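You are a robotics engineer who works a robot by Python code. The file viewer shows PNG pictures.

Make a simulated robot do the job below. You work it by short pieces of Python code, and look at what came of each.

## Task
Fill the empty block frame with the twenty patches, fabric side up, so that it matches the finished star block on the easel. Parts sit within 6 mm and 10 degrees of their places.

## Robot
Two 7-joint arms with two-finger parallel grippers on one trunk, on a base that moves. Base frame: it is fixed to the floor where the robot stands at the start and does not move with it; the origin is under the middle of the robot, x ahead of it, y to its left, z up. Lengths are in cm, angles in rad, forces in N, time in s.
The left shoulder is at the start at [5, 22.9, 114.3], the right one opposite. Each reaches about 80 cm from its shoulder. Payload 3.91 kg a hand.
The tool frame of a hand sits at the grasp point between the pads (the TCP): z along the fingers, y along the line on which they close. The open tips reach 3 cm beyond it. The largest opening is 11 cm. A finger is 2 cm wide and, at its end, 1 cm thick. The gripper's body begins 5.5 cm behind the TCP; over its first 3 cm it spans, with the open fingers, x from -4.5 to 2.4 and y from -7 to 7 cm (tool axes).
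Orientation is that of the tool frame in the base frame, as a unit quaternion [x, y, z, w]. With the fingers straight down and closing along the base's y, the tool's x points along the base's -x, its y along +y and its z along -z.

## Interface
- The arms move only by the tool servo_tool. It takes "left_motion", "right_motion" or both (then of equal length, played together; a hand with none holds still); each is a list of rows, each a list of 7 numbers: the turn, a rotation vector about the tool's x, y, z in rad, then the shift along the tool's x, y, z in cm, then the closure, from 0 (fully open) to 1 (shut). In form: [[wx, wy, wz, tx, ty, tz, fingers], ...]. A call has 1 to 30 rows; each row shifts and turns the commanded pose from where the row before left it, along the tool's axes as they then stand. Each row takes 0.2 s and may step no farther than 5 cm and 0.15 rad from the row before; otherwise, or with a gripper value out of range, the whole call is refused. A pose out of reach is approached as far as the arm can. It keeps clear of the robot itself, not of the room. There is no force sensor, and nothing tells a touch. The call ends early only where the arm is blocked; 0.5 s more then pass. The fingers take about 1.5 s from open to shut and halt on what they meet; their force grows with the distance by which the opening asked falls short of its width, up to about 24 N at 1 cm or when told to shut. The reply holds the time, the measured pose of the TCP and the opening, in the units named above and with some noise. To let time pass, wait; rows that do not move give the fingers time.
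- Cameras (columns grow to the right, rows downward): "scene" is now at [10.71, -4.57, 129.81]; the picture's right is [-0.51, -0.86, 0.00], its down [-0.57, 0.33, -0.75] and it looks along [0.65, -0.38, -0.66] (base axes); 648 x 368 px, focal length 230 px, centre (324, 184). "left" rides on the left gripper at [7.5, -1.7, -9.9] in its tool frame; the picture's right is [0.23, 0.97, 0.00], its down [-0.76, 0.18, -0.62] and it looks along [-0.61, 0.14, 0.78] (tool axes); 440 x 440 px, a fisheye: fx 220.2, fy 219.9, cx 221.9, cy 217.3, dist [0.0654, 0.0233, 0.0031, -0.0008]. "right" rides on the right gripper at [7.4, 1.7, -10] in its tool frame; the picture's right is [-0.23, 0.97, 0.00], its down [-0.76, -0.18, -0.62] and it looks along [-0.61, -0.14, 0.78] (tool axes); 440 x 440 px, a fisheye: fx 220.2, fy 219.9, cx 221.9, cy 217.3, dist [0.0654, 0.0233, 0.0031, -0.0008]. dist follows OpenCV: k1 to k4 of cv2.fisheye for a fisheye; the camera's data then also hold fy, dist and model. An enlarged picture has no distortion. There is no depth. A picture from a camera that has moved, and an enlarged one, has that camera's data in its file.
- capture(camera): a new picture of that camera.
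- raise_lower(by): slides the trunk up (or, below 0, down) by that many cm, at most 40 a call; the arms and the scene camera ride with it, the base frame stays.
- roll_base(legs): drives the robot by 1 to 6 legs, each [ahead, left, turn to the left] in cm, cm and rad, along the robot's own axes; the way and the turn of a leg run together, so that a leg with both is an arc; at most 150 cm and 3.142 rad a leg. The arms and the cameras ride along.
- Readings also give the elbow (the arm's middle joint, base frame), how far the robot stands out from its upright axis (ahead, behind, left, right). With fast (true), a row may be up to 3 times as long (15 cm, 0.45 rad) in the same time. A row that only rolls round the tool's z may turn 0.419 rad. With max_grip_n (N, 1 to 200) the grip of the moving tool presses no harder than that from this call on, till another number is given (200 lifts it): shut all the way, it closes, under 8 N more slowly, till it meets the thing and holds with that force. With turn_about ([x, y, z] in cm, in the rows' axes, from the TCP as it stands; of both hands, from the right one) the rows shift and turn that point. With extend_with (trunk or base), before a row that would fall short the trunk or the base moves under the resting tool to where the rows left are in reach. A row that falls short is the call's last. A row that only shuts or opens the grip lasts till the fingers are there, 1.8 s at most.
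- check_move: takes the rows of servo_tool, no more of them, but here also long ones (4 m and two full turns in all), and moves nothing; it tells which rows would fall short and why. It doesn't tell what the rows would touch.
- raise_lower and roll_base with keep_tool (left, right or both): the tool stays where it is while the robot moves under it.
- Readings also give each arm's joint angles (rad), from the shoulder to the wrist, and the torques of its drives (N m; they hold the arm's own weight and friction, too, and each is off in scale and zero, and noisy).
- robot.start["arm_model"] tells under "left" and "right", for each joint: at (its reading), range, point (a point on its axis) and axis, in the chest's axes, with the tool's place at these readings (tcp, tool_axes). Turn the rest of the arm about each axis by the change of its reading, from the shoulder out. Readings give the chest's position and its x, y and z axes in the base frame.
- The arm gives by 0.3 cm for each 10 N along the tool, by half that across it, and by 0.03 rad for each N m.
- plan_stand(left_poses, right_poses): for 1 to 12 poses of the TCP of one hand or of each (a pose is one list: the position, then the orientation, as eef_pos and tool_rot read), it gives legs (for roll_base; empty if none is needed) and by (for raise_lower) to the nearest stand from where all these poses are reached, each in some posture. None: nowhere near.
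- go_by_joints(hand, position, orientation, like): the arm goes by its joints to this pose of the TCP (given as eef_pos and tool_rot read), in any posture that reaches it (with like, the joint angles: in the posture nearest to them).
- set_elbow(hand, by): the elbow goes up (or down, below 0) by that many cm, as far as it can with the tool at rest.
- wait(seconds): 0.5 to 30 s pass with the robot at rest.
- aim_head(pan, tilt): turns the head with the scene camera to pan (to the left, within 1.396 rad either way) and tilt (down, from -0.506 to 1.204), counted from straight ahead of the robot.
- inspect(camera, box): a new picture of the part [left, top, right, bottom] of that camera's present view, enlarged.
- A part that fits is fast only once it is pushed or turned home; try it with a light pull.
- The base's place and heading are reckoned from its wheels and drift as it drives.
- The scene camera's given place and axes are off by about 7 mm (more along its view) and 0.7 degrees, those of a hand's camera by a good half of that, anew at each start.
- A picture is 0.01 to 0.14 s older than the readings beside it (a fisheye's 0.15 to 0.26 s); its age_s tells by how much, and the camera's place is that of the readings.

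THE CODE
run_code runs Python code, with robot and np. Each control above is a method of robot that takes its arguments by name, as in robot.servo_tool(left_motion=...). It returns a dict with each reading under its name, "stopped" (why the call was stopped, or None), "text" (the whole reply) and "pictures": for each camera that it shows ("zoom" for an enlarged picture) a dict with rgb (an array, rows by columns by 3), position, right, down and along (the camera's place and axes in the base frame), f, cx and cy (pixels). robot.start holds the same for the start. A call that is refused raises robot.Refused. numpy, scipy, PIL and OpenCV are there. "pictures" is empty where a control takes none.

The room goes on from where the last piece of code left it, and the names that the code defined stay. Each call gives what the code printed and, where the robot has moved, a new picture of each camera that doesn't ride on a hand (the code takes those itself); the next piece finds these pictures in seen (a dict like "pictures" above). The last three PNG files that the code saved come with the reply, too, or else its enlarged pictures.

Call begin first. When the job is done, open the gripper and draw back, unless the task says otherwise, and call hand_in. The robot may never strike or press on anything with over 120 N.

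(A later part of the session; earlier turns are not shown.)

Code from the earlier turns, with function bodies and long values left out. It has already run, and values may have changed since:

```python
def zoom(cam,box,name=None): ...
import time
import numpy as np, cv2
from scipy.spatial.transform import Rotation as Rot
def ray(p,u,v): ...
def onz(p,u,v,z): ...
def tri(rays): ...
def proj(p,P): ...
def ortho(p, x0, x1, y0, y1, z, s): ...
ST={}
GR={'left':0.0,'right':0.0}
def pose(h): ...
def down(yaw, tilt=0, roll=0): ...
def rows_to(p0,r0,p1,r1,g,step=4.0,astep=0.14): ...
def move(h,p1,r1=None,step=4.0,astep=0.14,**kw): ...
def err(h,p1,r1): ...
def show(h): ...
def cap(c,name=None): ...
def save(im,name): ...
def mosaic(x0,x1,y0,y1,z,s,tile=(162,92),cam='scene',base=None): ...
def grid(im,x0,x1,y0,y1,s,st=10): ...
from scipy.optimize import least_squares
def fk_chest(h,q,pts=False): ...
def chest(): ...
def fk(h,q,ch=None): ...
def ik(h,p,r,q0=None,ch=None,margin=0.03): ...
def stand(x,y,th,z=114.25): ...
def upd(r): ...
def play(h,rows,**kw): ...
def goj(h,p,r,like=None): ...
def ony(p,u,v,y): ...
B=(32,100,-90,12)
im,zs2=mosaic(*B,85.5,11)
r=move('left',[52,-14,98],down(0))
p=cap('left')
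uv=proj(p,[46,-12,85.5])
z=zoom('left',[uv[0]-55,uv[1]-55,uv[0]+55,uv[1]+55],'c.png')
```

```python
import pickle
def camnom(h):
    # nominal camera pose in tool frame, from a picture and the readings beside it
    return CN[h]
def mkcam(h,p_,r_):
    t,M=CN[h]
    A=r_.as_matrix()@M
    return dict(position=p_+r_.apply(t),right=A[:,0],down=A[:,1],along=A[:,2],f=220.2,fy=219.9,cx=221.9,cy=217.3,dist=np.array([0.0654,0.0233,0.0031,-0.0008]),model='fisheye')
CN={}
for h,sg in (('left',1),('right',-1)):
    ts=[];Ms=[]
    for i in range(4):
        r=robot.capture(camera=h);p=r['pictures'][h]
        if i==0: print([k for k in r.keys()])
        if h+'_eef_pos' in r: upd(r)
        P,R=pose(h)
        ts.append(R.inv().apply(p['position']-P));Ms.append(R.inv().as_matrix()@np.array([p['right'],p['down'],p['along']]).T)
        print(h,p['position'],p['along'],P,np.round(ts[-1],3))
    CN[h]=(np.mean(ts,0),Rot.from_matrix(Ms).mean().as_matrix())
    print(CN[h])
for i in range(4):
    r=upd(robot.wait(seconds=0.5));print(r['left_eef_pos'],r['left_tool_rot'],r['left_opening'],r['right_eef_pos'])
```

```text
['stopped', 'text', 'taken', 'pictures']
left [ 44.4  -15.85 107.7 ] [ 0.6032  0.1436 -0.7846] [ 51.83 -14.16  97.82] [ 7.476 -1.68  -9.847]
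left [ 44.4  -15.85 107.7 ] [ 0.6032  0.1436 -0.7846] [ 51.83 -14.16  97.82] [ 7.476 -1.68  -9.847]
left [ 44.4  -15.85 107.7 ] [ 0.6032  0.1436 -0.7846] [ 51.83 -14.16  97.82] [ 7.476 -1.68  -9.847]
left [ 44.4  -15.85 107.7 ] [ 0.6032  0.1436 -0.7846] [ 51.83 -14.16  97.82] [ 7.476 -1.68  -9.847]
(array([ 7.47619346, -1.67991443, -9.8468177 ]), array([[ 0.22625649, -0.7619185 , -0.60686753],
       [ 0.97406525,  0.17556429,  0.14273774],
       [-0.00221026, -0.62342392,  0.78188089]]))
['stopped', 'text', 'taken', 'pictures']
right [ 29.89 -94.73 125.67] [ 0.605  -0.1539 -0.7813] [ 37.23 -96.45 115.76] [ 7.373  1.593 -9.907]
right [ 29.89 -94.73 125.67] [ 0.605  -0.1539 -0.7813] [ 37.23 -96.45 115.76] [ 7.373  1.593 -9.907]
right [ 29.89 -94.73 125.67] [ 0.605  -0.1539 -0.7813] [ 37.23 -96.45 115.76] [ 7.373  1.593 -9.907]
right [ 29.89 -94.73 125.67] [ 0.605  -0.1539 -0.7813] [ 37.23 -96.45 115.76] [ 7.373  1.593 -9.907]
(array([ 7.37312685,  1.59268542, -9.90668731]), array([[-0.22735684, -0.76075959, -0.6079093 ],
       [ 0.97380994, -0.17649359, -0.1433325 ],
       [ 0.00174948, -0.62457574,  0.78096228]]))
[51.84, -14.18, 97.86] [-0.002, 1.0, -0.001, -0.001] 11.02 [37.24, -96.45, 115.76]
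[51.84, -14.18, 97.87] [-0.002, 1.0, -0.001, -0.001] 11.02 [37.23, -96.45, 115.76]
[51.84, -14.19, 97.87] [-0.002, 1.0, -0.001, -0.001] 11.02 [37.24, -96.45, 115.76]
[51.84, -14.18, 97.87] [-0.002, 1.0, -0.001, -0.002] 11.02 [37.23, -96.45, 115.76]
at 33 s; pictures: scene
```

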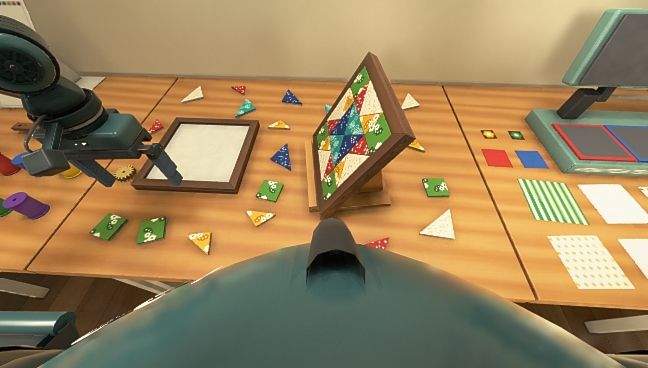

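```python
def visible(h,p,P,mg=25):
    uv=proj(p,P)
    if not(mg<uv[0]<440-mg and mg<uv[1]<440-mg): return False
    if np.hypot(uv[0]-222,uv[1]-217)>205: return False
    u=uv[0] if h=='left' else 440-uv[0]
    if uv[1]>215+(u-50)*0.16-mg: return False
    return True
def zoomat(h,p,P,half=3.6,name=None):
    P=np.array(P,float)
    c=proj(p,[P+[half*np.cos(a),half*np.sin(a),0] for a in np.arange(0,6.28,0.4)])
    lo,hi=c.min(0),c.max(0);m=(lo+hi)/2;w=max((hi-lo).max()/2,30)
    box=[float(np.clip(m[0]-w,0,439)),float(np.clip(m[1]-w,0,439)),float(np.clip(m[0]+w,1,440)),float(np.clip(m[1]+w,1,440))]
    return zoom(h,box,name)
TG={'G1':[46.7,-12.6],'G2':[47.7,-3.6],'Y1':[44.5,-23],'G3':[55.7,-35],'Y2':[49.3,-33.6]}
def calview(h,P,R,TG,out):
    move(h,P,R)
    upd(robot.wait(seconds=0.6))
    p=cap(h);d={'p':p,'pose':pose(h),'z':{},'q':ST[h+'_joint angles']}
    for k,xy in TG.items():
        if visible(h,p,xy+[85.7]): d['z'][k]=zoomat(h,p,xy+[85.7])
    out.append(d);show(h);print(list(d['z']))
CL=[]
t0=time.time()
for P,R in [([52,-14,98],down(0)),([50,-10,93],down(0)),([50,-18,93],down(-45)),([48,-20,95],down(-90)),([48,-8,97],down(-90)),([54,-22,103],down(-20,-15)),([52,-12,95],down(45)),([48,-8,93],down(90)),([49,-18,98],down(90))]:
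    calview('left',P,R,TG,CL)
print(time.time()-t0)
```

```text
left [ 52.12 -13.9   98.1 ] ypr [ 0.2 -0.3  0.5] open 11.02 q [1.658, 1.375, -1.567, 2.171, 1.627, -1.635, 0.822]
['G1', 'G2', 'Y1', 'G3']
left [50.27 -9.72 93.21] ypr [-0.2  0.2 -0. ] open 11.02 q [1.553, 1.52, -1.625, 2.171, 1.532, -1.513, 0.667]
['G1', 'G2']
left [ 49.91 -18.2   92.77] ypr [-44.8  -0.1  -0.2] open 11.02 q [1.525, 1.311, -1.628, 2.283, 1.497, -1.499, 0.211]
['G1', 'Y1']
left [ 47.87 -20.04  95.08] ypr [-90.3  -0.2   0.2] open 11.02 q [1.634, 1.299, -1.648, 2.375, 1.569, -1.543, -0.48]
['G1', 'Y1']
left [48.01 -7.65 96.84] ypr [-89.8   0.2   0.2] open 11.02 q [1.63, 1.634, -1.574, 2.218, 1.597, -1.616, -0.962]
['G1', 'G2']
left [ 53.59 -22.12 103.01] ypr [-20.1 -14.9  -0. ] open 11.02 q [1.798, 1.239, -1.543, 2.299, 1.613, -1.506, 0.737]
['G3', 'Y2']
left [ 52.37 -12.14  95.06] ypr [44.9  0.3  0.1] open 11.02 q [1.611, 1.41, -1.625, 2.138, 1.571, -1.555, 1.532]
['G1', 'G2']
left [47.84 -8.22 92.94] ypr [89.8 -0.2  0. ] open 11.02 q [1.532, 1.623, -1.616, 2.232, 1.517, -1.506, 2.199]
['G1', 'G2']
left [ 48.95 -18.06  98.19] ypr [90.5  0.2 -0.1] open 11.02 q [1.662, 1.342, -1.559, 2.321, 1.655, -1.625, 2.58]
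['G1', 'Y1']
51.155147314071655
at 51 s; pictures: scene, 121_zoom.png, 125_zoom.png, 126_zoom.png
```

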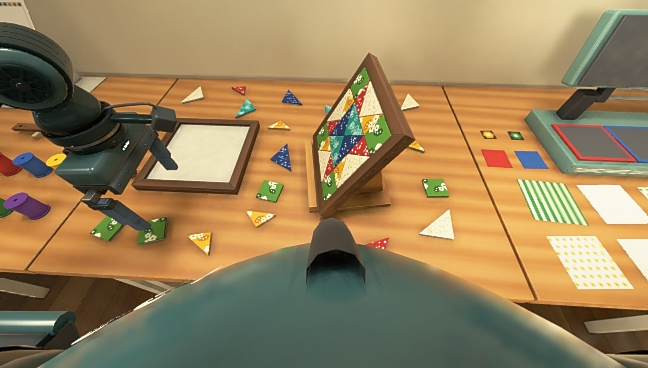

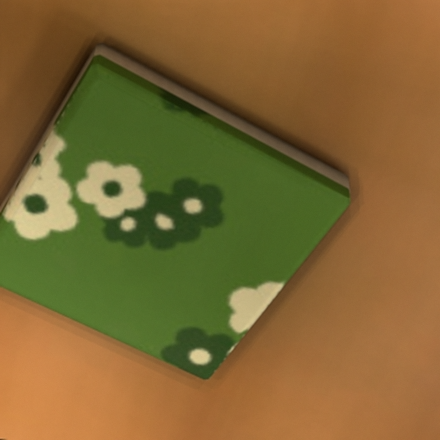

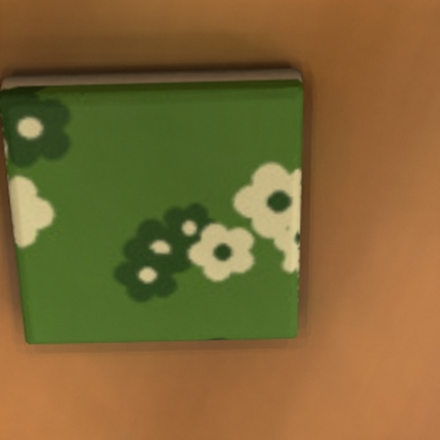

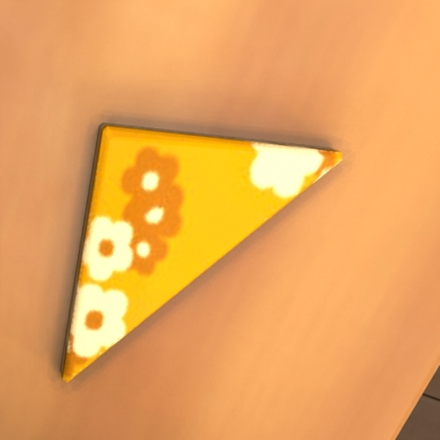

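```python
def corr(p,d):
    # apply mount correction d=[rotvec(cam axes), shift(cam axes)]
    q=dict(p);A=np.array([p['right'],p['down'],p['along']],float).T
    U,_,Vt=np.linalg.svd(A);A=U@Vt
    q['position']=np.array(p['position'])+A@d[3:6]
    A=A@Rot.from_rotvec(d[:3]).as_matrix()
    q['right'],q['down'],q['along']=A.T
    return q
def patch(p,xy,z,half=4.5,s=40):
    return ortho(p,xy[0]-half,xy[0]+half,xy[1]-half,xy[1]+half,z,s)
def px2w(uv,xy,z,half=4.5,s=40):
    uv=np.atleast_2d(uv)
    return np.c_[xy[0]+half-(uv[:,1]+.5)/s,xy[1]+half-(uv[:,0]+.5)/s,np.full(len(uv),z)]
def feat(im):
    g=im[...,2].astype(np.float32)*0.6+im[...,1].astype(np.float32)*0.4
    g=np.log(g+20);g=cv2.GaussianBlur(g,(0,0),1.5)-cv2.GaussianBlur(g,(0,0),6)
    return g
def collect(C,TG,d,ZT,rad):
    obs=[];tiles=[]
    for k,xy in TG.items():
        vs=[(i,corr(c['z'][k],d)) for i,c in enumerate(C) if k in c['z']]
        if len(vs)<2: continue
        ps=[patch(v,xy,ZT) for _,v in vs]
        tiles.append([cv2.resize(im,(120,120)) for im,m in ps])
        ref=feat(ps[0][0])
        # template points: strongest corners near the middle
        mk=np.zeros(ref.shape,np.uint8);cv2.circle(mk,(180,180),int(rad[k]*40),255,-1)
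        pts=cv2.goodFeaturesToTrack(ref,5,0.05,22,mask=mk,blockSize=15)[:,0].astype(int)
        for j,(u,v) in enumerate(pts):
            T=ref[v-16:v+17,u-16:u+17]
            big=ref[150:211,150:211]
            for (i,cam),(im,m) in zip(vs,ps):
                f=feat(im)
                rb=cv2.matchTemplate(f,ref[135:226,135:226],cv2.TM_CCOEFF_NORMED);_,mx,_,lc=cv2.minMaxLoc(rb)
                du,dv=lc[0]-135,lc[1]-135
                a,b=u+du,v+dv
                if a<24 or b<24 or a>335 or b>335 or not m[b-18:b+19,a-18:a+19].all(): continue
                rr=cv2.matchTemplate(f[b-22:b+23,a-22:a+23],T,cv2.TM_CCOEFF_NORMED);_,mx,_,(x,y)=cv2.minMaxLoc(rr)
                if mx<0.8 or x in(0,12) or y in (0,12): continue
                sx=.5*(rr[y,x-1]-rr[y,x+1])/(rr[y,x-1]-2*rr[y,x]+rr[y,x+1]);sy=.5*(rr[y-1,x]-rr[y+1,x])/(rr[y-1,x]-2*rr[y,x]+rr[y+1,x])
                W=px2w([a-6+x+sx,b-6+y+sy],xy,ZT)[0]
                obs.append((i,k,j,proj(cam,W),W))
    return obs,tiles
def bundle(C,obs,d0):
    keys=sorted({(k,j) for _,k,j,_,_ in obs});ks=sorted({k for k,_ in keys})
    X0=np.array([np.mean([W[:2] for _,k,j,_,W in obs if (k,j)==key],0) for key in keys])
    def f(x):
        d=x[:6];zz=x[6];X=x[7:].reshape(-1,2);res=[]
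        cams={}
        for i,k,j,uv,_ in obs:
            if (i,k) not in cams: cams[i,k]=corr(C[i]['z'][k],d)
            res.append(onz(cams[i,k],uv[0],uv[1],zz)[:2]-X[keys.index((k,j))])
        return np.r_[np.ravel(res),d[:3]*0.02/0.007,d[3:]*0.02/0.4]
    s=least_squares(f,np.r_[d0,obs[0][4][2],X0.ravel()],loss='soft_l1',f_scale=0.04)
    res=s.fun[:-6].reshape(-1,2)
    cov=np.linalg.inv(s.jac.T@s.jac)*res.var()
    print('d',np.round(s.x[:6],4),'z',round(s.x[6],3),'rms',res.std().round(4),'sd',np.sqrt(np.diag(cov))[:7].round(4))
    for i in range(len(C)):
        m=[n for n,o in enumerate(obs) if o[0]==i]
        if m: print(i,len(m),res[m].mean(0).round(3),res[m].std(0).round(3))
    return s.x[:6],s.x[6]
rad={'G1':1.8,'G2':1.8,'G3':1.8,'Y1':1.0,'Y2':1.0}
obs,tiles=collect(CL,TG,np.zeros(6),85.7,rad)
n=max(len(t) for t in tiles)
save(np.vstack([np.hstack(t+[np.zeros((120,120,3),np.uint8)]*(n-len(t))) for t in tiles]),'a.png')
dL,ZT=bundle(CL,obs,np.zeros(6))
```

```text
d [ 6.0000e-04 -1.2100e-02 -1.1500e-02  3.9860e-01  7.4100e-02  1.8365e+00] z 83.761 rms 0.0477 sd [0.0029 0.0024 0.0026 0.0638 0.1223 0.1738 0.227 ]
0 19 [-0.001  0.019] [0.014 0.021]
1 10 [0.012 0.06 ] [0.008 0.01 ]
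2 9 [-0.055  0.05 ] [0.015 0.022]
3 9 [ 0.072 -0.013] [0.008 0.013]
4 10 [-0.088 -0.095] [0.004 0.037]
5 5 [-0.016 -0.043] [0.003 0.002]
6 7 [ 0.005 -0.017] [0.006 0.02 ]
7 10 [0.044 0.005] [0.008 0.014]
8 9 [-0.    -0.031] [0.023 0.023]
at 51 s; pictures: a.png
```

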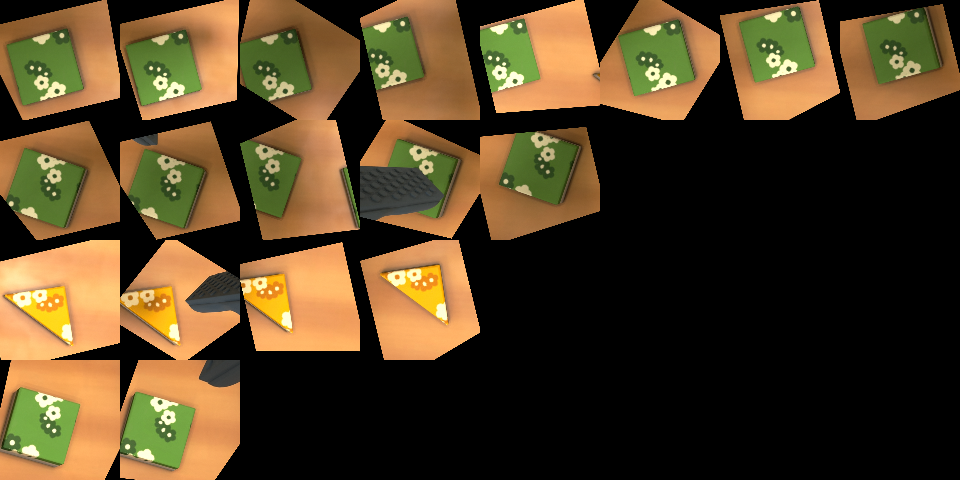

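```python
TG={'G1':[46.7,-12.3],'G2':[47.9,-3.4],'Y1':[44.7,-22.6],'G3':[55.7,-35],'Y2':[49.3,-33.6]}
def calview(h,P,R,TG,out,d,zt):
    move(h,P,R)
    upd(robot.wait(seconds=0.6))
    p=cap(h);dd={'p':p,'pose':pose(h),'z':{},'q':ST[h+'_joint angles']}
    pc=corr(p,d)
    for k,xy in TG.items():
        if visible(h,pc,xy+[zt]): dd['z'][k]=zoomat(h,pc,xy+[zt],half=4.2)
    out.append(dd);show(h);print(list(dd['z']))
for P,R in [([50,-14,94],down(60,25)),([48,-14,94],down(0,0,25)),([52,-14,94],down(0,0,-25)),([47,-12,93],down(0,-25)),([55,-12,95],down(0,25)),([47,-16,94],down(-80,-25)),([47,-20,94],down(-80,20)),([47,-15,91],down(-80,0)),([52,-14,106],down(-30,0)),([50,-12,91],down(0,0))]:
    calview('left',P,R,TG,CL,dL,ZT)
```

```text
left [ 50.24 -13.73  94.  ] ypr [59.7 24.7 -0.4] open 11.02 q [1.496, 1.459, -1.593, 1.986, 1.958, -1.478, 1.553]
['G1', 'Y1']
left [ 47.89 -14.05  93.91] ypr [  0.1   0.2 -24.6] open 11.02 q [1.449, 1.655, -1.56, 2.182, 1.901, -1.265, 0.473]
['G1', 'G2', 'Y1', 'G3', 'Y2']
left [ 52.03 -14.17  94.15] ypr [-0.1  0.1 24.6] open 11.02 q [1.466, 1.147, -1.559, 2.222, 1.283, -1.911, 1.065]
['G1', 'G2']
!! left hand out of reach, approached as far as the arm can: row 4 (row 4: joint 4 at its end (1 is at the shoulder); short by 0.3 cm and 0.017 rad)
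left [ 48.32 -12.58  92.99] ypr [ -1.3 -18.8   6.4] open 11.02 q [1.375, 1.641, -1.538, 2.508, 1.117, -1.347, 0.944]
['G1', 'G2']
left [ 54.8  -11.75  95.25] ypr [ 0. 25.  0.] open 11.02 q [1.504, 1.131, -1.539, 1.709, 1.792, -1.904, 0.639]
['G1', 'G2', 'Y1']
left [ 47.27 -16.07  94.14] ypr [-80.  -25.3   0.3] open 11.02 q [1.37, 1.696, -1.485, 2.293, 1.841, -1.161, -0.86]
['G1', 'Y1', 'G3', 'Y2']
left [ 46.81 -20.01  93.79] ypr [-79.8  20.3   0. ] open 11.02 q [1.525, 1.052, -1.613, 2.363, 1.475, -1.881, -0.065]
['G1', 'Y1']
left [ 47.34 -14.93  91.06] ypr [-80.3  -0.    0.2] open 11.02 q [1.429, 1.468, -1.578, 2.342, 1.456, -1.475, -0.503]
['G1']
left [ 51.77 -13.87 105.93] ypr [-29.8   0.   -0.4] open 11.02 q [1.66, 1.328, -1.292, 2.108, 1.787, -1.869, 0.318]
['G1', 'G2', 'Y1', 'G3', 'Y2']
left [ 50.19 -12.05  90.89] ypr [-0.  -0.1  0.1] open 11.02 q [1.328, 1.464, -1.475, 2.206, 1.461, -1.47, 0.764]
['G1', 'G2']
at 75 s; pictures: scene, 180_zoom.png, 184_zoom.png, 185_zoom.png
```

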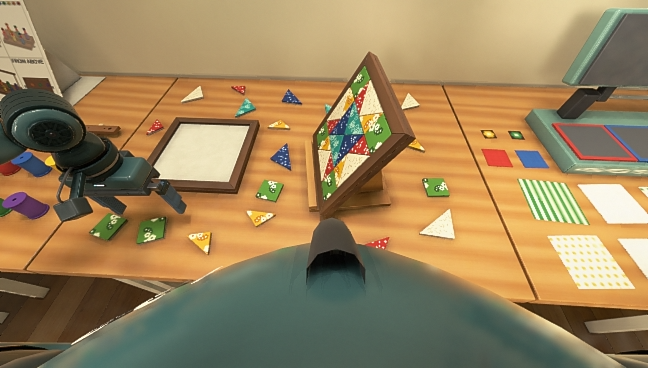

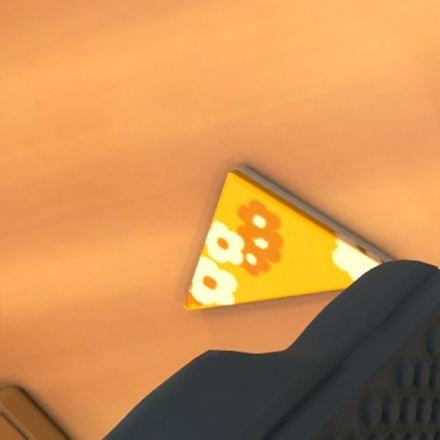

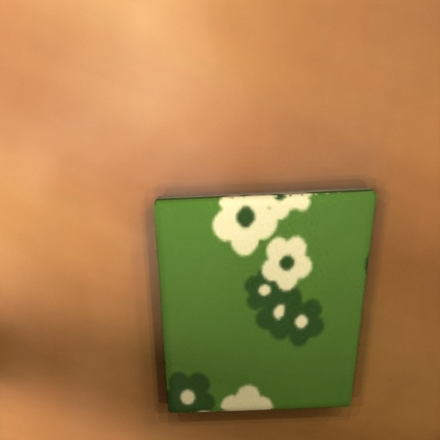

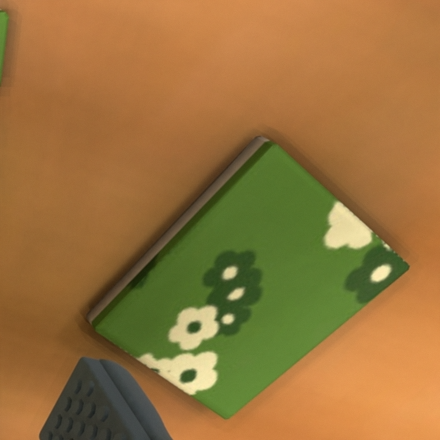

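```python
obs,tiles=collect(CL,TG,dL,ZT,rad)
n=max(len(t) for t in tiles)
save(np.vstack([np.hstack([cv2.resize(x,(80,80)) for x in t]+[np.zeros((80,80,3),np.uint8)]*(n-len(t))) for t in tiles]),'a.png')
dL,ZT=bundle(CL,obs,dL)
print(CN['left'][1]@dL[3:])
p=cap('left');P,R=pose('left')
ims=[]
for sy in(-1,1):
    tip=np.array([[x,sy*y,3] for x in(-1,1) for y in (5.5,6.5)])
    W=P+R.apply(tip);c=proj(p,W).mean(0)
    z=zoom('left',[c[0]-40,c[1]-40,c[0]+40,c[1]+40]);im=z['rgb'].copy()
    for uv in proj(z,W): cv2.circle(im,tuple(int(a) for a in uv),3,(255,0,0),-1)
    for uv in proj(corr(z,dL),W): cv2.circle(im,tuple(int(a) for a in uv),3,(0,255,0),-1)
    ims.append(im)
save(np.hstack(ims),'b.png')
```

```text
d [-0.0085  0.0015  0.0015  0.0094  0.5325  0.9689] z 84.775 rms 0.0556 sd [0.0012 0.0017 0.0014 0.0346 0.0324 0.0326 0.0257]
0 17 [0.023 0.06 ] [0.02  0.016]
1 10 [ 0.028 -0.009] [0.003 0.008]
2 7 [-0.073  0.014] [0.014 0.009]
3 7 [ 0.079 -0.036] [0.015 0.006]
4 10 [-0.087 -0.152] [0.015 0.002]
5 9 [-0.032 -0.048] [0.008 0.024]
6 7 [0.04  0.002] [0.009 0.007]
7 10 [ 0.114 -0.046] [0.016 0.02 ]
8 7 [-0.018  0.003] [0.009 0.004]
9 7 [-0.012 -0.003] [0.007 0.009]
10 16 [-0.008 -0.018] [0.022 0.023]
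11 10 [0.009 0.031] [0.008 0.005]
12 9 [-0.05   0.065] [0.007 0.016]
13 12 [-0.013  0.067] [0.008 0.007]
14 16 [0.063 0.049] [0.026 0.03 ]
15 7 [-0.031 -0.037] [0.012 0.005]
16 5 [-0.071  0.036] [0.004 0.003]
17 16 [-0.035 -0.047] [0.008 0.011]
18 10 [ 0.097 -0.008] [0.009 0.01 ]
[-0.99153062  0.24095735  0.42555608]
at 75 s; pictures: a.png, b.png
```

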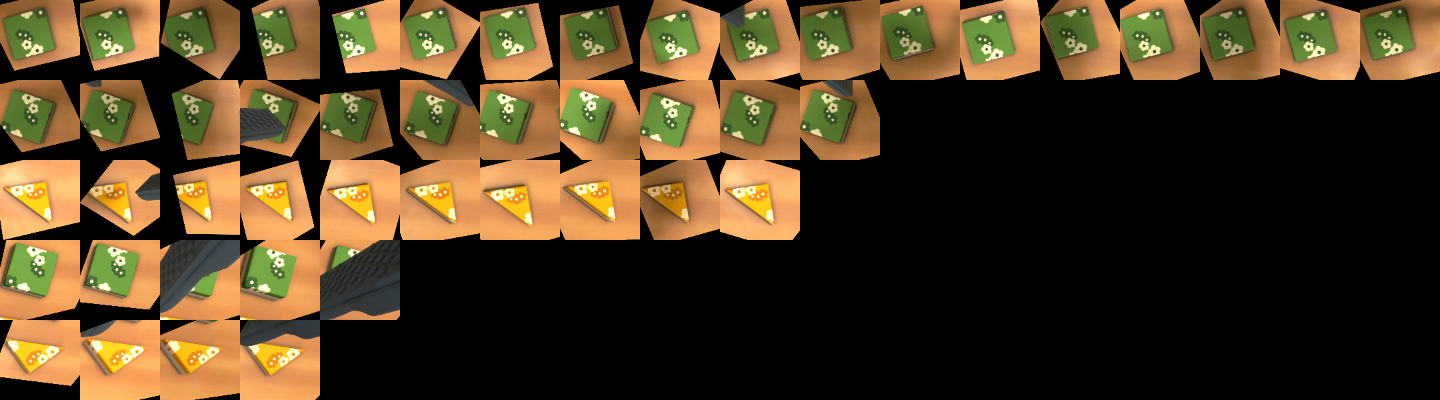

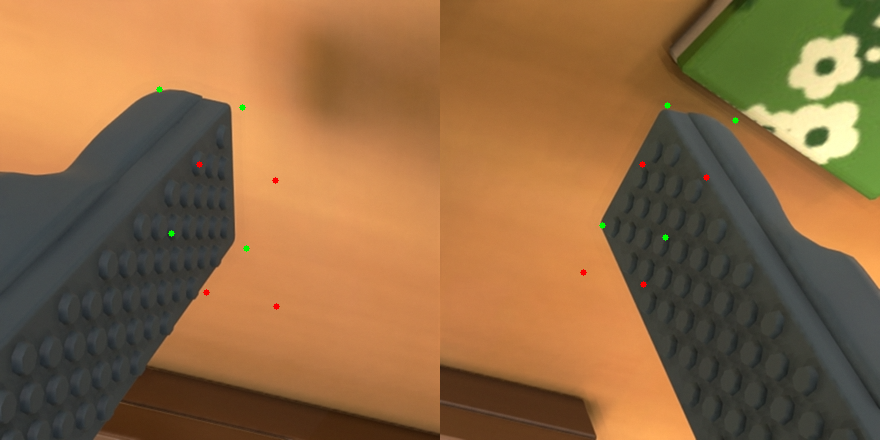

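```python
pickle.dump({'dL':dL,'CN':CN},open('/workdir/cal.pkl','wb'))
ref=None
for i in range(5):
    r=upd(robot.wait(seconds=3))
    z=zoom('left',[230,40,330,140]);g=cv2.cvtColor(z['rgb'],cv2.COLOR_RGB2GRAY).astype(np.float32)
    if ref is None: ref=g
    print(r['left_eef_pos'],z['position'],z['along'],np.round(cv2.phaseCorrelate(ref,g)[0],2),r['chest position'])
def grip(h,g,n=1,**kw):
    GR[h]=float(g)
    return upd(robot.servo_tool(**{h+'_motion':[[0,0,0,0,0,0,float(g)]]*n},**kw))
FZ=[]
for g in (0.45,0.65,0.9):
    grip('left',g);upd(robot.wait(seconds=0.6));print(g,ST['left_opening'])
    z=zoom('left',[160,110,280,230]);FZ.append((ST['left_opening'],z,pose('left')))
save(np.hstack([f[1]['rgb'] for f in FZ]),'a.png')
```

```text
[50.19, -12.06, 90.9] [ 42.74 -13.85 100.82] [ 0.6077  0.1422 -0.7813] [0. 0.] [15.9, -46.11, 114.23]
[50.19, -12.06, 90.9] [ 42.74 -13.85 100.82] [ 0.6077  0.1422 -0.7813] [0.02 0.01] [15.9, -46.11, 114.23]
[50.19, -12.06, 90.9] [ 42.74 -13.85 100.82] [ 0.6077  0.1422 -0.7813] [0.02 0.  ] [15.9, -46.11, 114.23]
[50.19, -12.06, 90.9] [ 42.74 -13.85 100.82] [ 0.6077  0.1422 -0.7813] [0.02 0.03] [15.9, -46.11, 114.23]
[50.19, -12.06, 90.9] [ 42.74 -13.85 100.82] [ 0.6077  0.1422 -0.7813] [0.02 0.03] [15.9, -46.11, 114.23]
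0.45 6.11
0.65 3.89
0.9 1.09
at 94 s; pictures: scene, a.png
```

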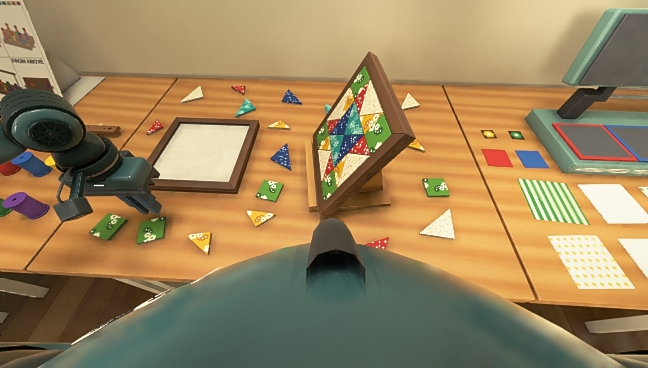

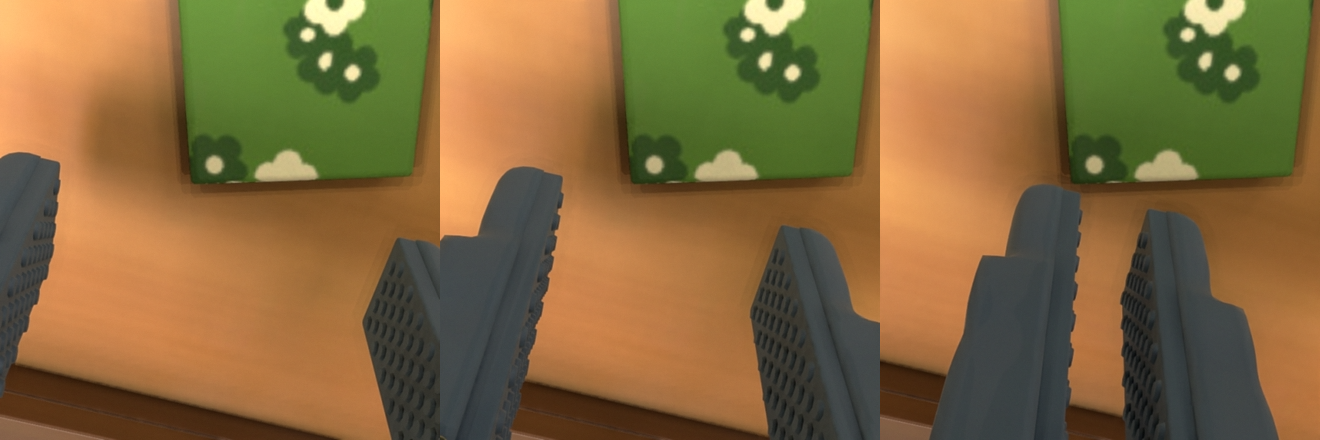

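```python
def toolray(h,z,u,v,d):
    t,M=CN[h]
    c=dict(z);c['position']=t;c['right'],c['down'],c['along']=M.T
    return ray(corr(c,d),u,v)
for nm,sg,uvs in [('Lnear',-1,[(59,163),(122,176),(201,192)]),('Rnear',1,[(398,238),(341,226),(268,210)]),('Rfar',1,[(363,321),(310,312),(241,300)])]:
    rs=[]
    for (op,z,_),uv in zip(FZ,uvs):
        o,dd=toolray('left',z,*uv,dL);rs.append((o-np.array([0,sg*op/2,0]),dd))
    print(nm,tri(rs))
    o,dd=rs[1];print('  at z=3',o+dd*(3-o[2])/dd[2])
grip('left',0)
# large ortho of the square and triangle from some views
def og(im,half=4.5,s=80):
    im=im.copy()
    for k in range(int(2*half)+1):
        cv2.line(im,(k*s,0),(k*s,8),(255,255,255),1);cv2.line(im,(0,k*s),(8,k*s),(255,255,255),1)
    return im
a=patch(corr(CL[0]['z']['G1'],dL),TG['G1'],ZT,3.6,100)[0]
b=patch(corr(CL[0]['z']['Y1'],dL),TG['Y1'],ZT,3.6,100)[0]
save(np.hstack([a,b]),'a.png')
a=patch(corr(CL[10]['z']['G3'],dL),TG['G3'],ZT,3.6,100)[0]
b=patch(corr(CL[18]['z']['G2'],dL),TG['G2'],ZT,3.6,100)[0]
save(np.hstack([a,b]),'b.png')
print(corr(CL[10]['z']['G3'],dL)['position'],corr(CL[18]['z']['G2'],dL)['position'])
```

```text
Lnear (array([ 1.0117051 , -0.05342364,  3.10446766]), [0.01, 0.01, 0.02])
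  at z=3 [ 1.05436146 -0.05732989  3.        ]
Rnear (array([0.94873506, 0.11714675, 3.142192  ]), [0.0, 0.0, 0.0])
  at z=3 [1.00801748 0.07403043 3.        ]
Rfar (array([-0.90921632,  0.07259996,  3.02644115]), [0.03, 0.0, 0.03])
  at z=3 [-0.89259576  0.06841519  3.        ]
[ 41.43789923 -11.59760133 103.1454812 ] [ 43.73216703 -13.61003933 100.38536504]
at 96 s; pictures: scene, a.png, b.png
```

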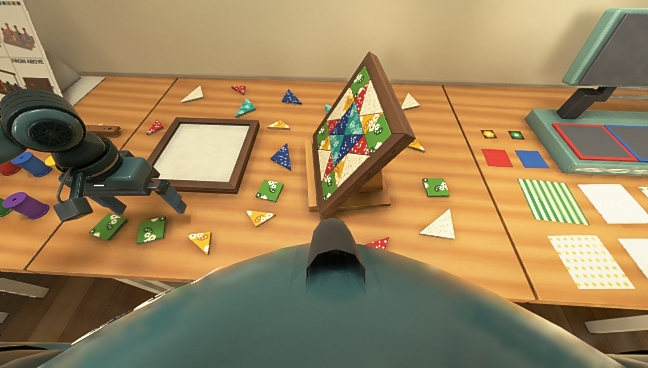

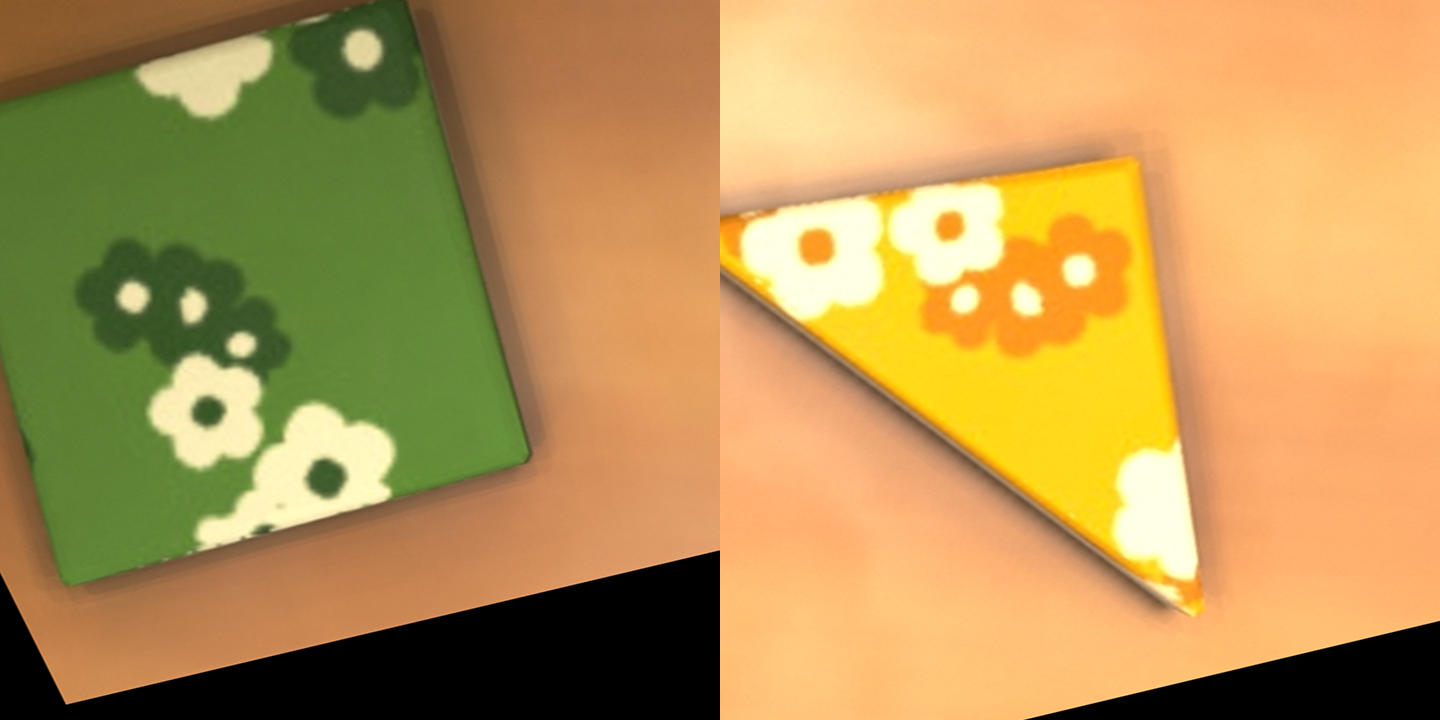

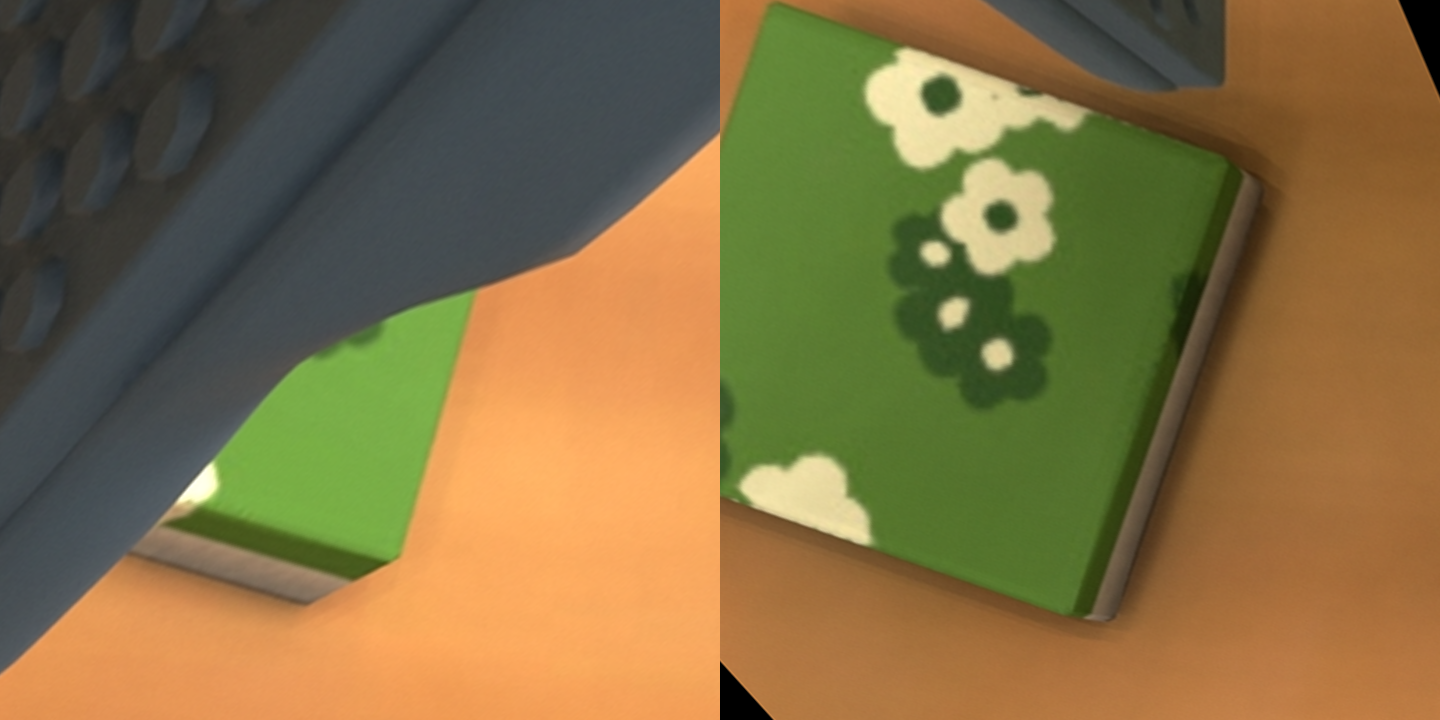

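```python
D={'left':dL}
def hcap(h): return corr(cap(h),D[h])
def hzoom(h,p,P,half): return corr(zoomat(h,p,P,half),D[h])
FC=[(79,-6.3),(77.6,-26),(57.8,-24.6),(59.2,-4.8)]
FV=[]
for P,R in [([70,-15,101],down(0)),([68,-16,99],down(90)),([68,-16,99],down(-90))]:
    move('left',P,R);upd(robot.wait(seconds=0.6));show('left')
    p=hcap('left')
    zs=[hzoom('left',p,[*c,85],3.0) for c in FC]
    FV.append((p,zs))
save(np.vstack([np.hstack([cv2.resize(z['rgb'],(360,360)) for z in zs]) for p,zs in FV]),'a.png')
save(np.hstack([p['rgb'] for p,zs in FV]),'b.png')
```

```text
left [ 70.11 -15.02 100.93] ypr [-0.1  0.1  0.1] open 10.98 q [1.665, 0.857, -1.511, 1.368, 1.604, -1.712, 0.532]
left [ 67.87 -16.09  99.21] ypr [90.   0.1 -0.2] open 10.98 q [1.635, 0.918, -1.511, 1.511, 1.604, -1.677, 2.185]
left [ 68.04 -16.02  98.97] ypr [-89.8   0.1  -0.4] open 10.98 q [1.59, 0.908, -1.473, 1.496, 1.578, -1.693, -0.96]
at 107 s; pictures: scene, a.png, b.png
```

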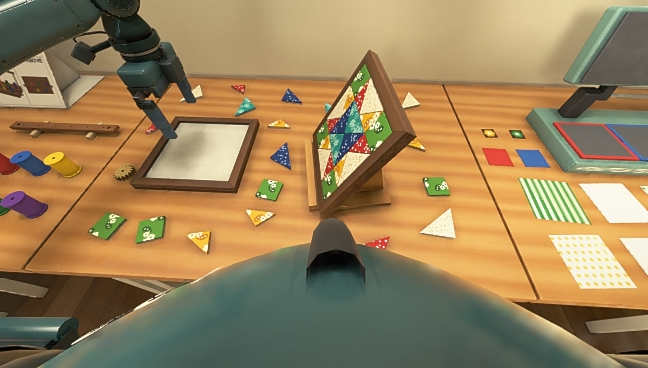

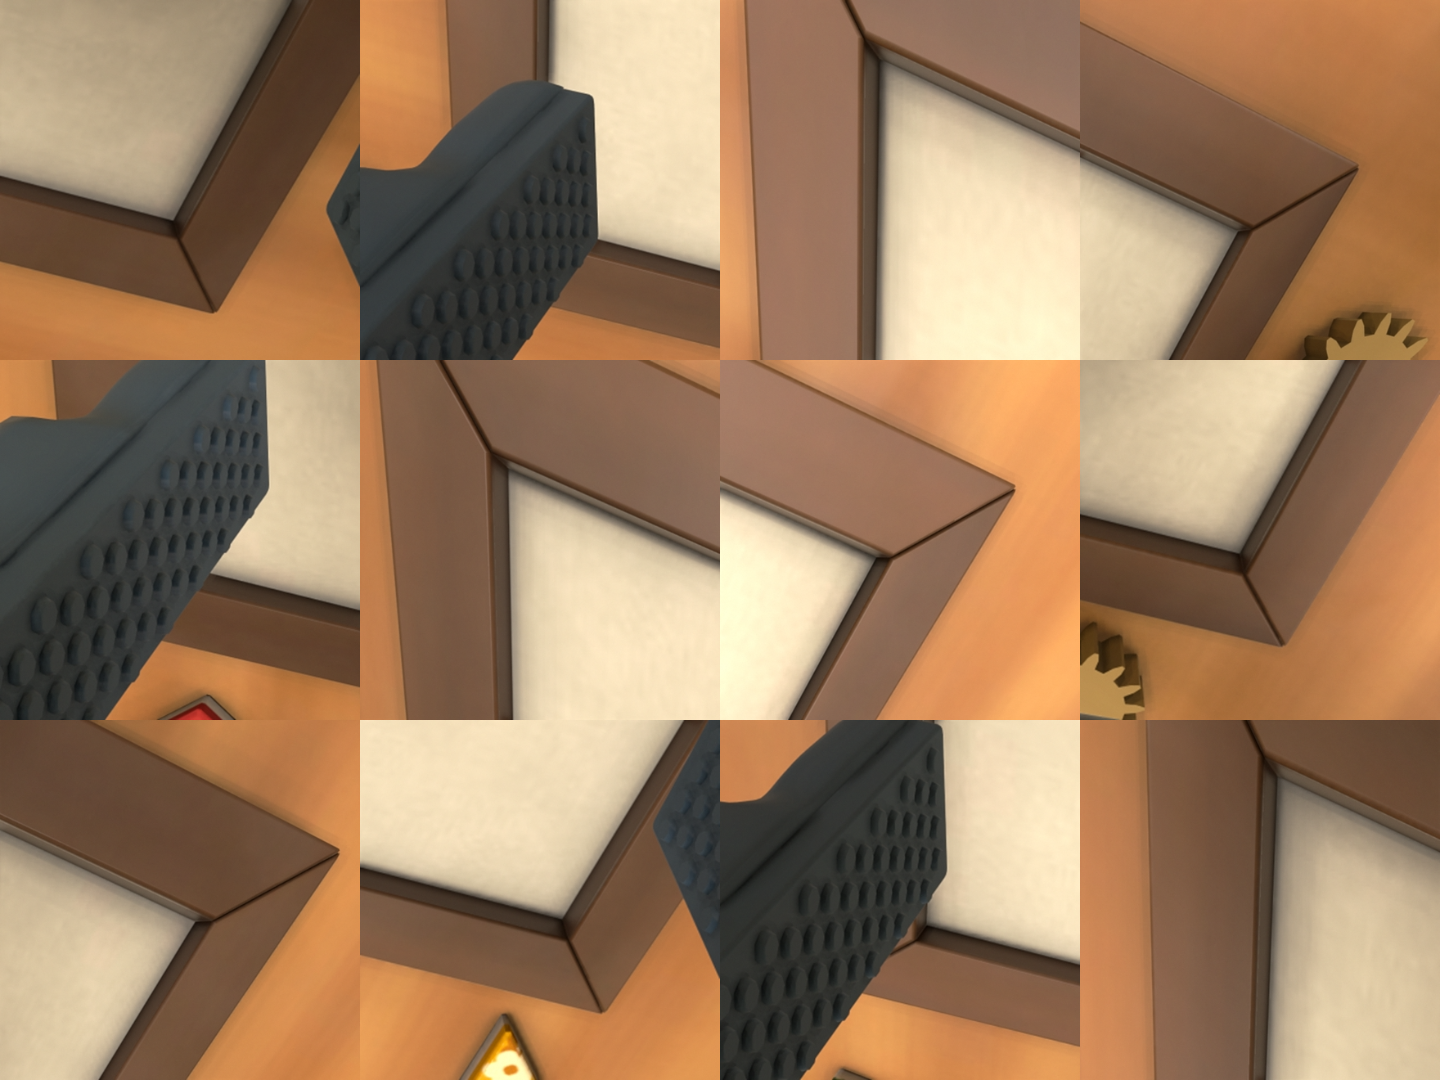

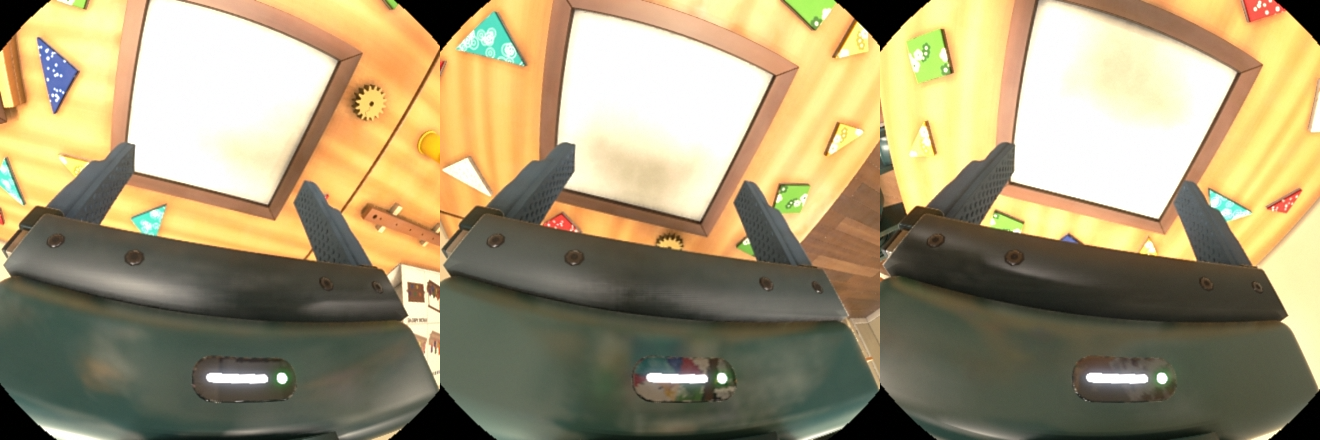

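```python
def R_(i,j,u,v): return ray(FV[i][1][j],(u-360*j+.5)*440/360-.5,(v-360*i+.5)*440/360-.5)
fl={0:[(0,173,221),(2,196,920)],1:[(1,509,464),(2,562,919)],2:[(0,880,59),(1,875,556),(2,927,926)],3:[(0,1239,230),(1,1239,554),(2,1278,777)]}
tp={0:[(0,178,237),(2,213,921)],1:[(1,491,450),(2,567,938)],2:[(0,866,37),(1,891,557),(2,922,939)],3:[(0,1253,228),(1,1245,573),(2,1264,754)]}
ot={0:[(0,214,311),(2,339,852)],2:[(1,1015,488)],3:[(0,1357,168),(1,1283,645)]}
for nm,dd in(('floor',fl),('top',tp),('outer',ot)):
    Ps=[]
    for j,l in dd.items():
        if len(l)<2: continue
        x,e=tri([R_(i,j,u,v) for i,u,v in l]);print(nm,j,x.round(2),e);Ps.append(x)
    if len(Ps)==4: print([np.linalg.norm(Ps[k][:2]-Ps[k-1][:2]).round(2) for k in range(4)],np.mean(Ps,0))
```

```text
floor 0 [79.84 -5.97 85.03] [0.05, 0.05]
floor 1 [ 78.29 -26.17  85.08] [0.06, 0.06]
floor 2 [ 58.27 -24.69  85.23] [0.05, 0.06, 0.02]
floor 3 [59.67 -4.7  85.35] [0.03, 0.04, 0.02]
[np.float64(20.21), np.float64(20.26), np.float64(20.07), np.float64(20.03)] [ 69.01608374 -15.3825341   85.17186582]
top 0 [79.8  -6.   85.79] [0.03, 0.03]
top 1 [ 78.29 -26.16  85.81] [0.02, 0.02]
top 2 [ 58.26 -24.7   85.87] [0.02, 0.13, 0.11]
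top 3 [59.62 -4.65 85.98] [0.05, 0.07, 0.03]
[np.float64(20.23), np.float64(20.22), np.float64(20.08), np.float64(20.09)] [ 68.9938895  -15.37604352  85.86341371]
outer 0 [81.92 -4.18 85.65] [0.03, 0.03]
outer 3 [58.01 -2.87 86.25] [0.04, 0.04]
at 107 s; pictures: none, as the robot has not moved
```

```python
move('left',[62,-24,106],down(-90,-40));upd(robot.wait(seconds=0.6));show('left')
p=hcap('left')
zE=corr(zoom('left',[125,55,325,235]),dL)
save(cv2.resize(zE['rgb'],None,fx=2,fy=2,interpolation=cv2.INTER_CUBIC),'a.png')
save(cv2.resize(p['rgb'],None,fx=2,fy=2,interpolation=cv2.INTER_CUBIC),'b.png');pE=p
```

```text
left [ 61.88 -23.72 105.73] ypr [-90.3 -40.    0.1] open 10.98 q [1.485, 1.131, -1.253, 1.728, 2.138, -1.398, -0.944]
at 109 s; pictures: scene, a.png, b.png
```

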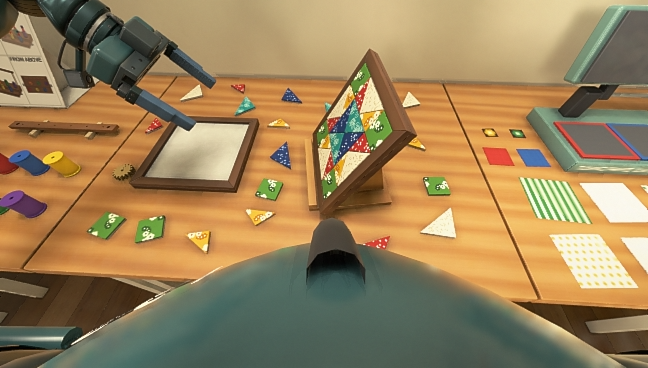

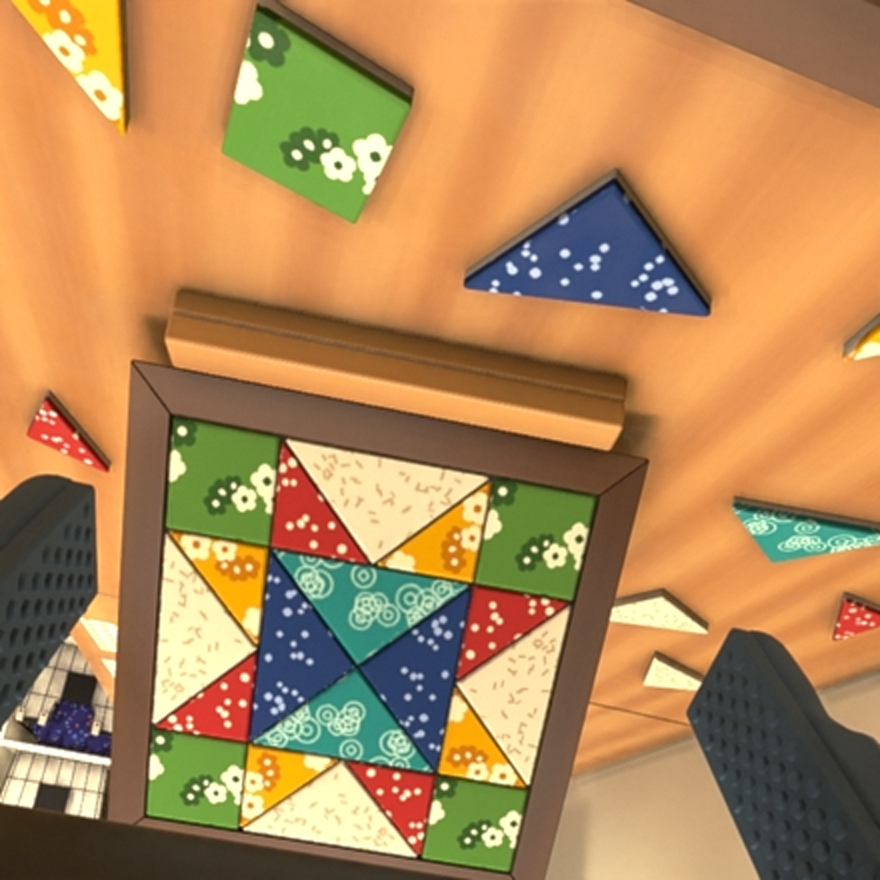

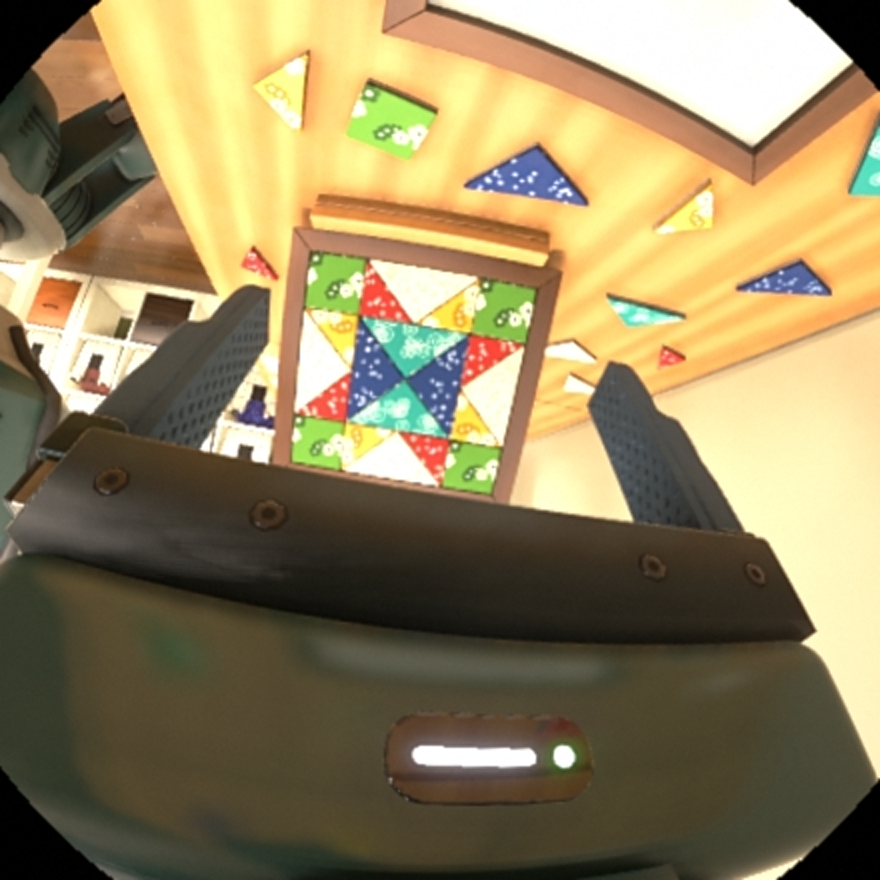

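```python
def pnp(z,obj,uv):
    K=np.array([[z['f'],0,z['cx']],[0,z['f'],z['cy']],[0,0,1.]])
    ok,rv,tv=cv2.solvePnP(np.array(obj,float),np.array(uv,float),K,None,flags=cv2.SOLVEPNP_IPPE)
    A=np.array([z['right'],z['down'],z['along']]).T
    return z['position']+A@tv.ravel(),A@cv2.Rodrigues(rv)[0]
hh=10.075
Ec,EM=pnp(zE,[[hh,-hh,0],[-hh,-hh,0],[-hh,hh,0],[hh,hh,0]],np.array([(170,414),(600,494),(513,873),(145,818)])/2)
print(Ec,EM)
for a in([12,-12,0],[-12,-12,0],[-12,12,0],[12,12,0],[-12,12,-2],[12,12,-2]): print(a,(Ec+EM@a).round(1))
move('left',[54,-10,93],down(0));show('left')
upd(robot.wait(seconds=0.6));p0=pose('left')[0];print(p0)
for dx in [0.05]*5+[-0.05]*6+[0.3,-0.3,0,0]:
    r=upd(robot.servo_tool(left_motion=[[0,0,0,-dx,0,0,0]]));print(dx,(pose('left')[0]-p0).round(2),r['t'],r['left_tool_rot'])
```

```text
[ 61.88085278 -50.54784722  96.42942816] [[-9.96963013e-01  4.00786559e-02 -6.67716429e-02]
 [-7.78752471e-02 -5.08187605e-01  8.57718371e-01]
 [ 4.43678235e-04  8.60313350e-01  5.09765381e-01]]
[12, -12, 0] [ 49.4 -45.4  86.1]
[-12, -12, 0] [ 73.4 -43.5  86.1]
[-12, 12, 0] [ 74.3 -55.7 106.7]
[12, 12, 0] [ 50.4 -57.6 106.8]
[-12, 12, -2] [ 74.5 -57.4 105.7]
[12, 12, -2] [ 50.5 -59.3 105.7]
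left [ 54.23 -10.05  93.25] ypr [-0.   0.2 -0.2] open 10.98 q [1.391, 1.403, -1.422, 2.042, 1.536, -1.559, 0.654]
[ 54.24 -10.06  93.27]
0.05 [0. 0. 0.] 112.8 [0.001, 1.0, -0.002, -0.001]
0.05 [-0.12  0.11 -0.13] 113.2 [0.001, 1.0, -0.002, -0.001]
0.05 [ 0.02 -0.01 -0.02] 113.9 [0.001, 1.0, -0.002, -0.001]
0.05 [ 0.01 -0.01 -0.03] 114.1 [0.001, 1.0, -0.002, -0.001]
0.05 [ 0.   -0.01 -0.03] 114.4 [0.001, 1.0, -0.002, -0.001]
-0.05 [ 0.   -0.01 -0.03] 114.7 [0.001, 1.0, -0.002, -0.001]
-0.05 [-0.09 -0.09 -0.13] 115.1 [0.001, 1.0, -0.002, -0.001]
-0.05 [-0.09 -0.09 -0.14] 115.4 [0.001, 1.0, -0.002, -0.001]
-0.05 [-0.23  0.05 -0.12] 115.8 [0.001, 1.0, -0.002, -0.001]
-0.05 [-0.16  0.01 -0.03] 116.4 [0.001, 1.0, -0.002, -0.001]
-0.05 [-0.28  0.05 -0.02] 116.9 [0.001, 1.0, -0.002, -0.001]
0.3 [ 0.05 -0.11 -0.14] 117.4 [0.001, 1.0, -0.002, -0.002]
-0.3 [-0.28 -0.19 -0.09] 117.9 [0.001, 1.0, -0.002, -0.001]
0 [-0.28 -0.19 -0.1 ] 118.2 [0.001, 1.0, -0.002, -0.001]
0 [-0.28 -0.19 -0.1 ] 118.5 [0.001, 1.0, -0.002, -0.001]
at 119 s; pictures: scene
```

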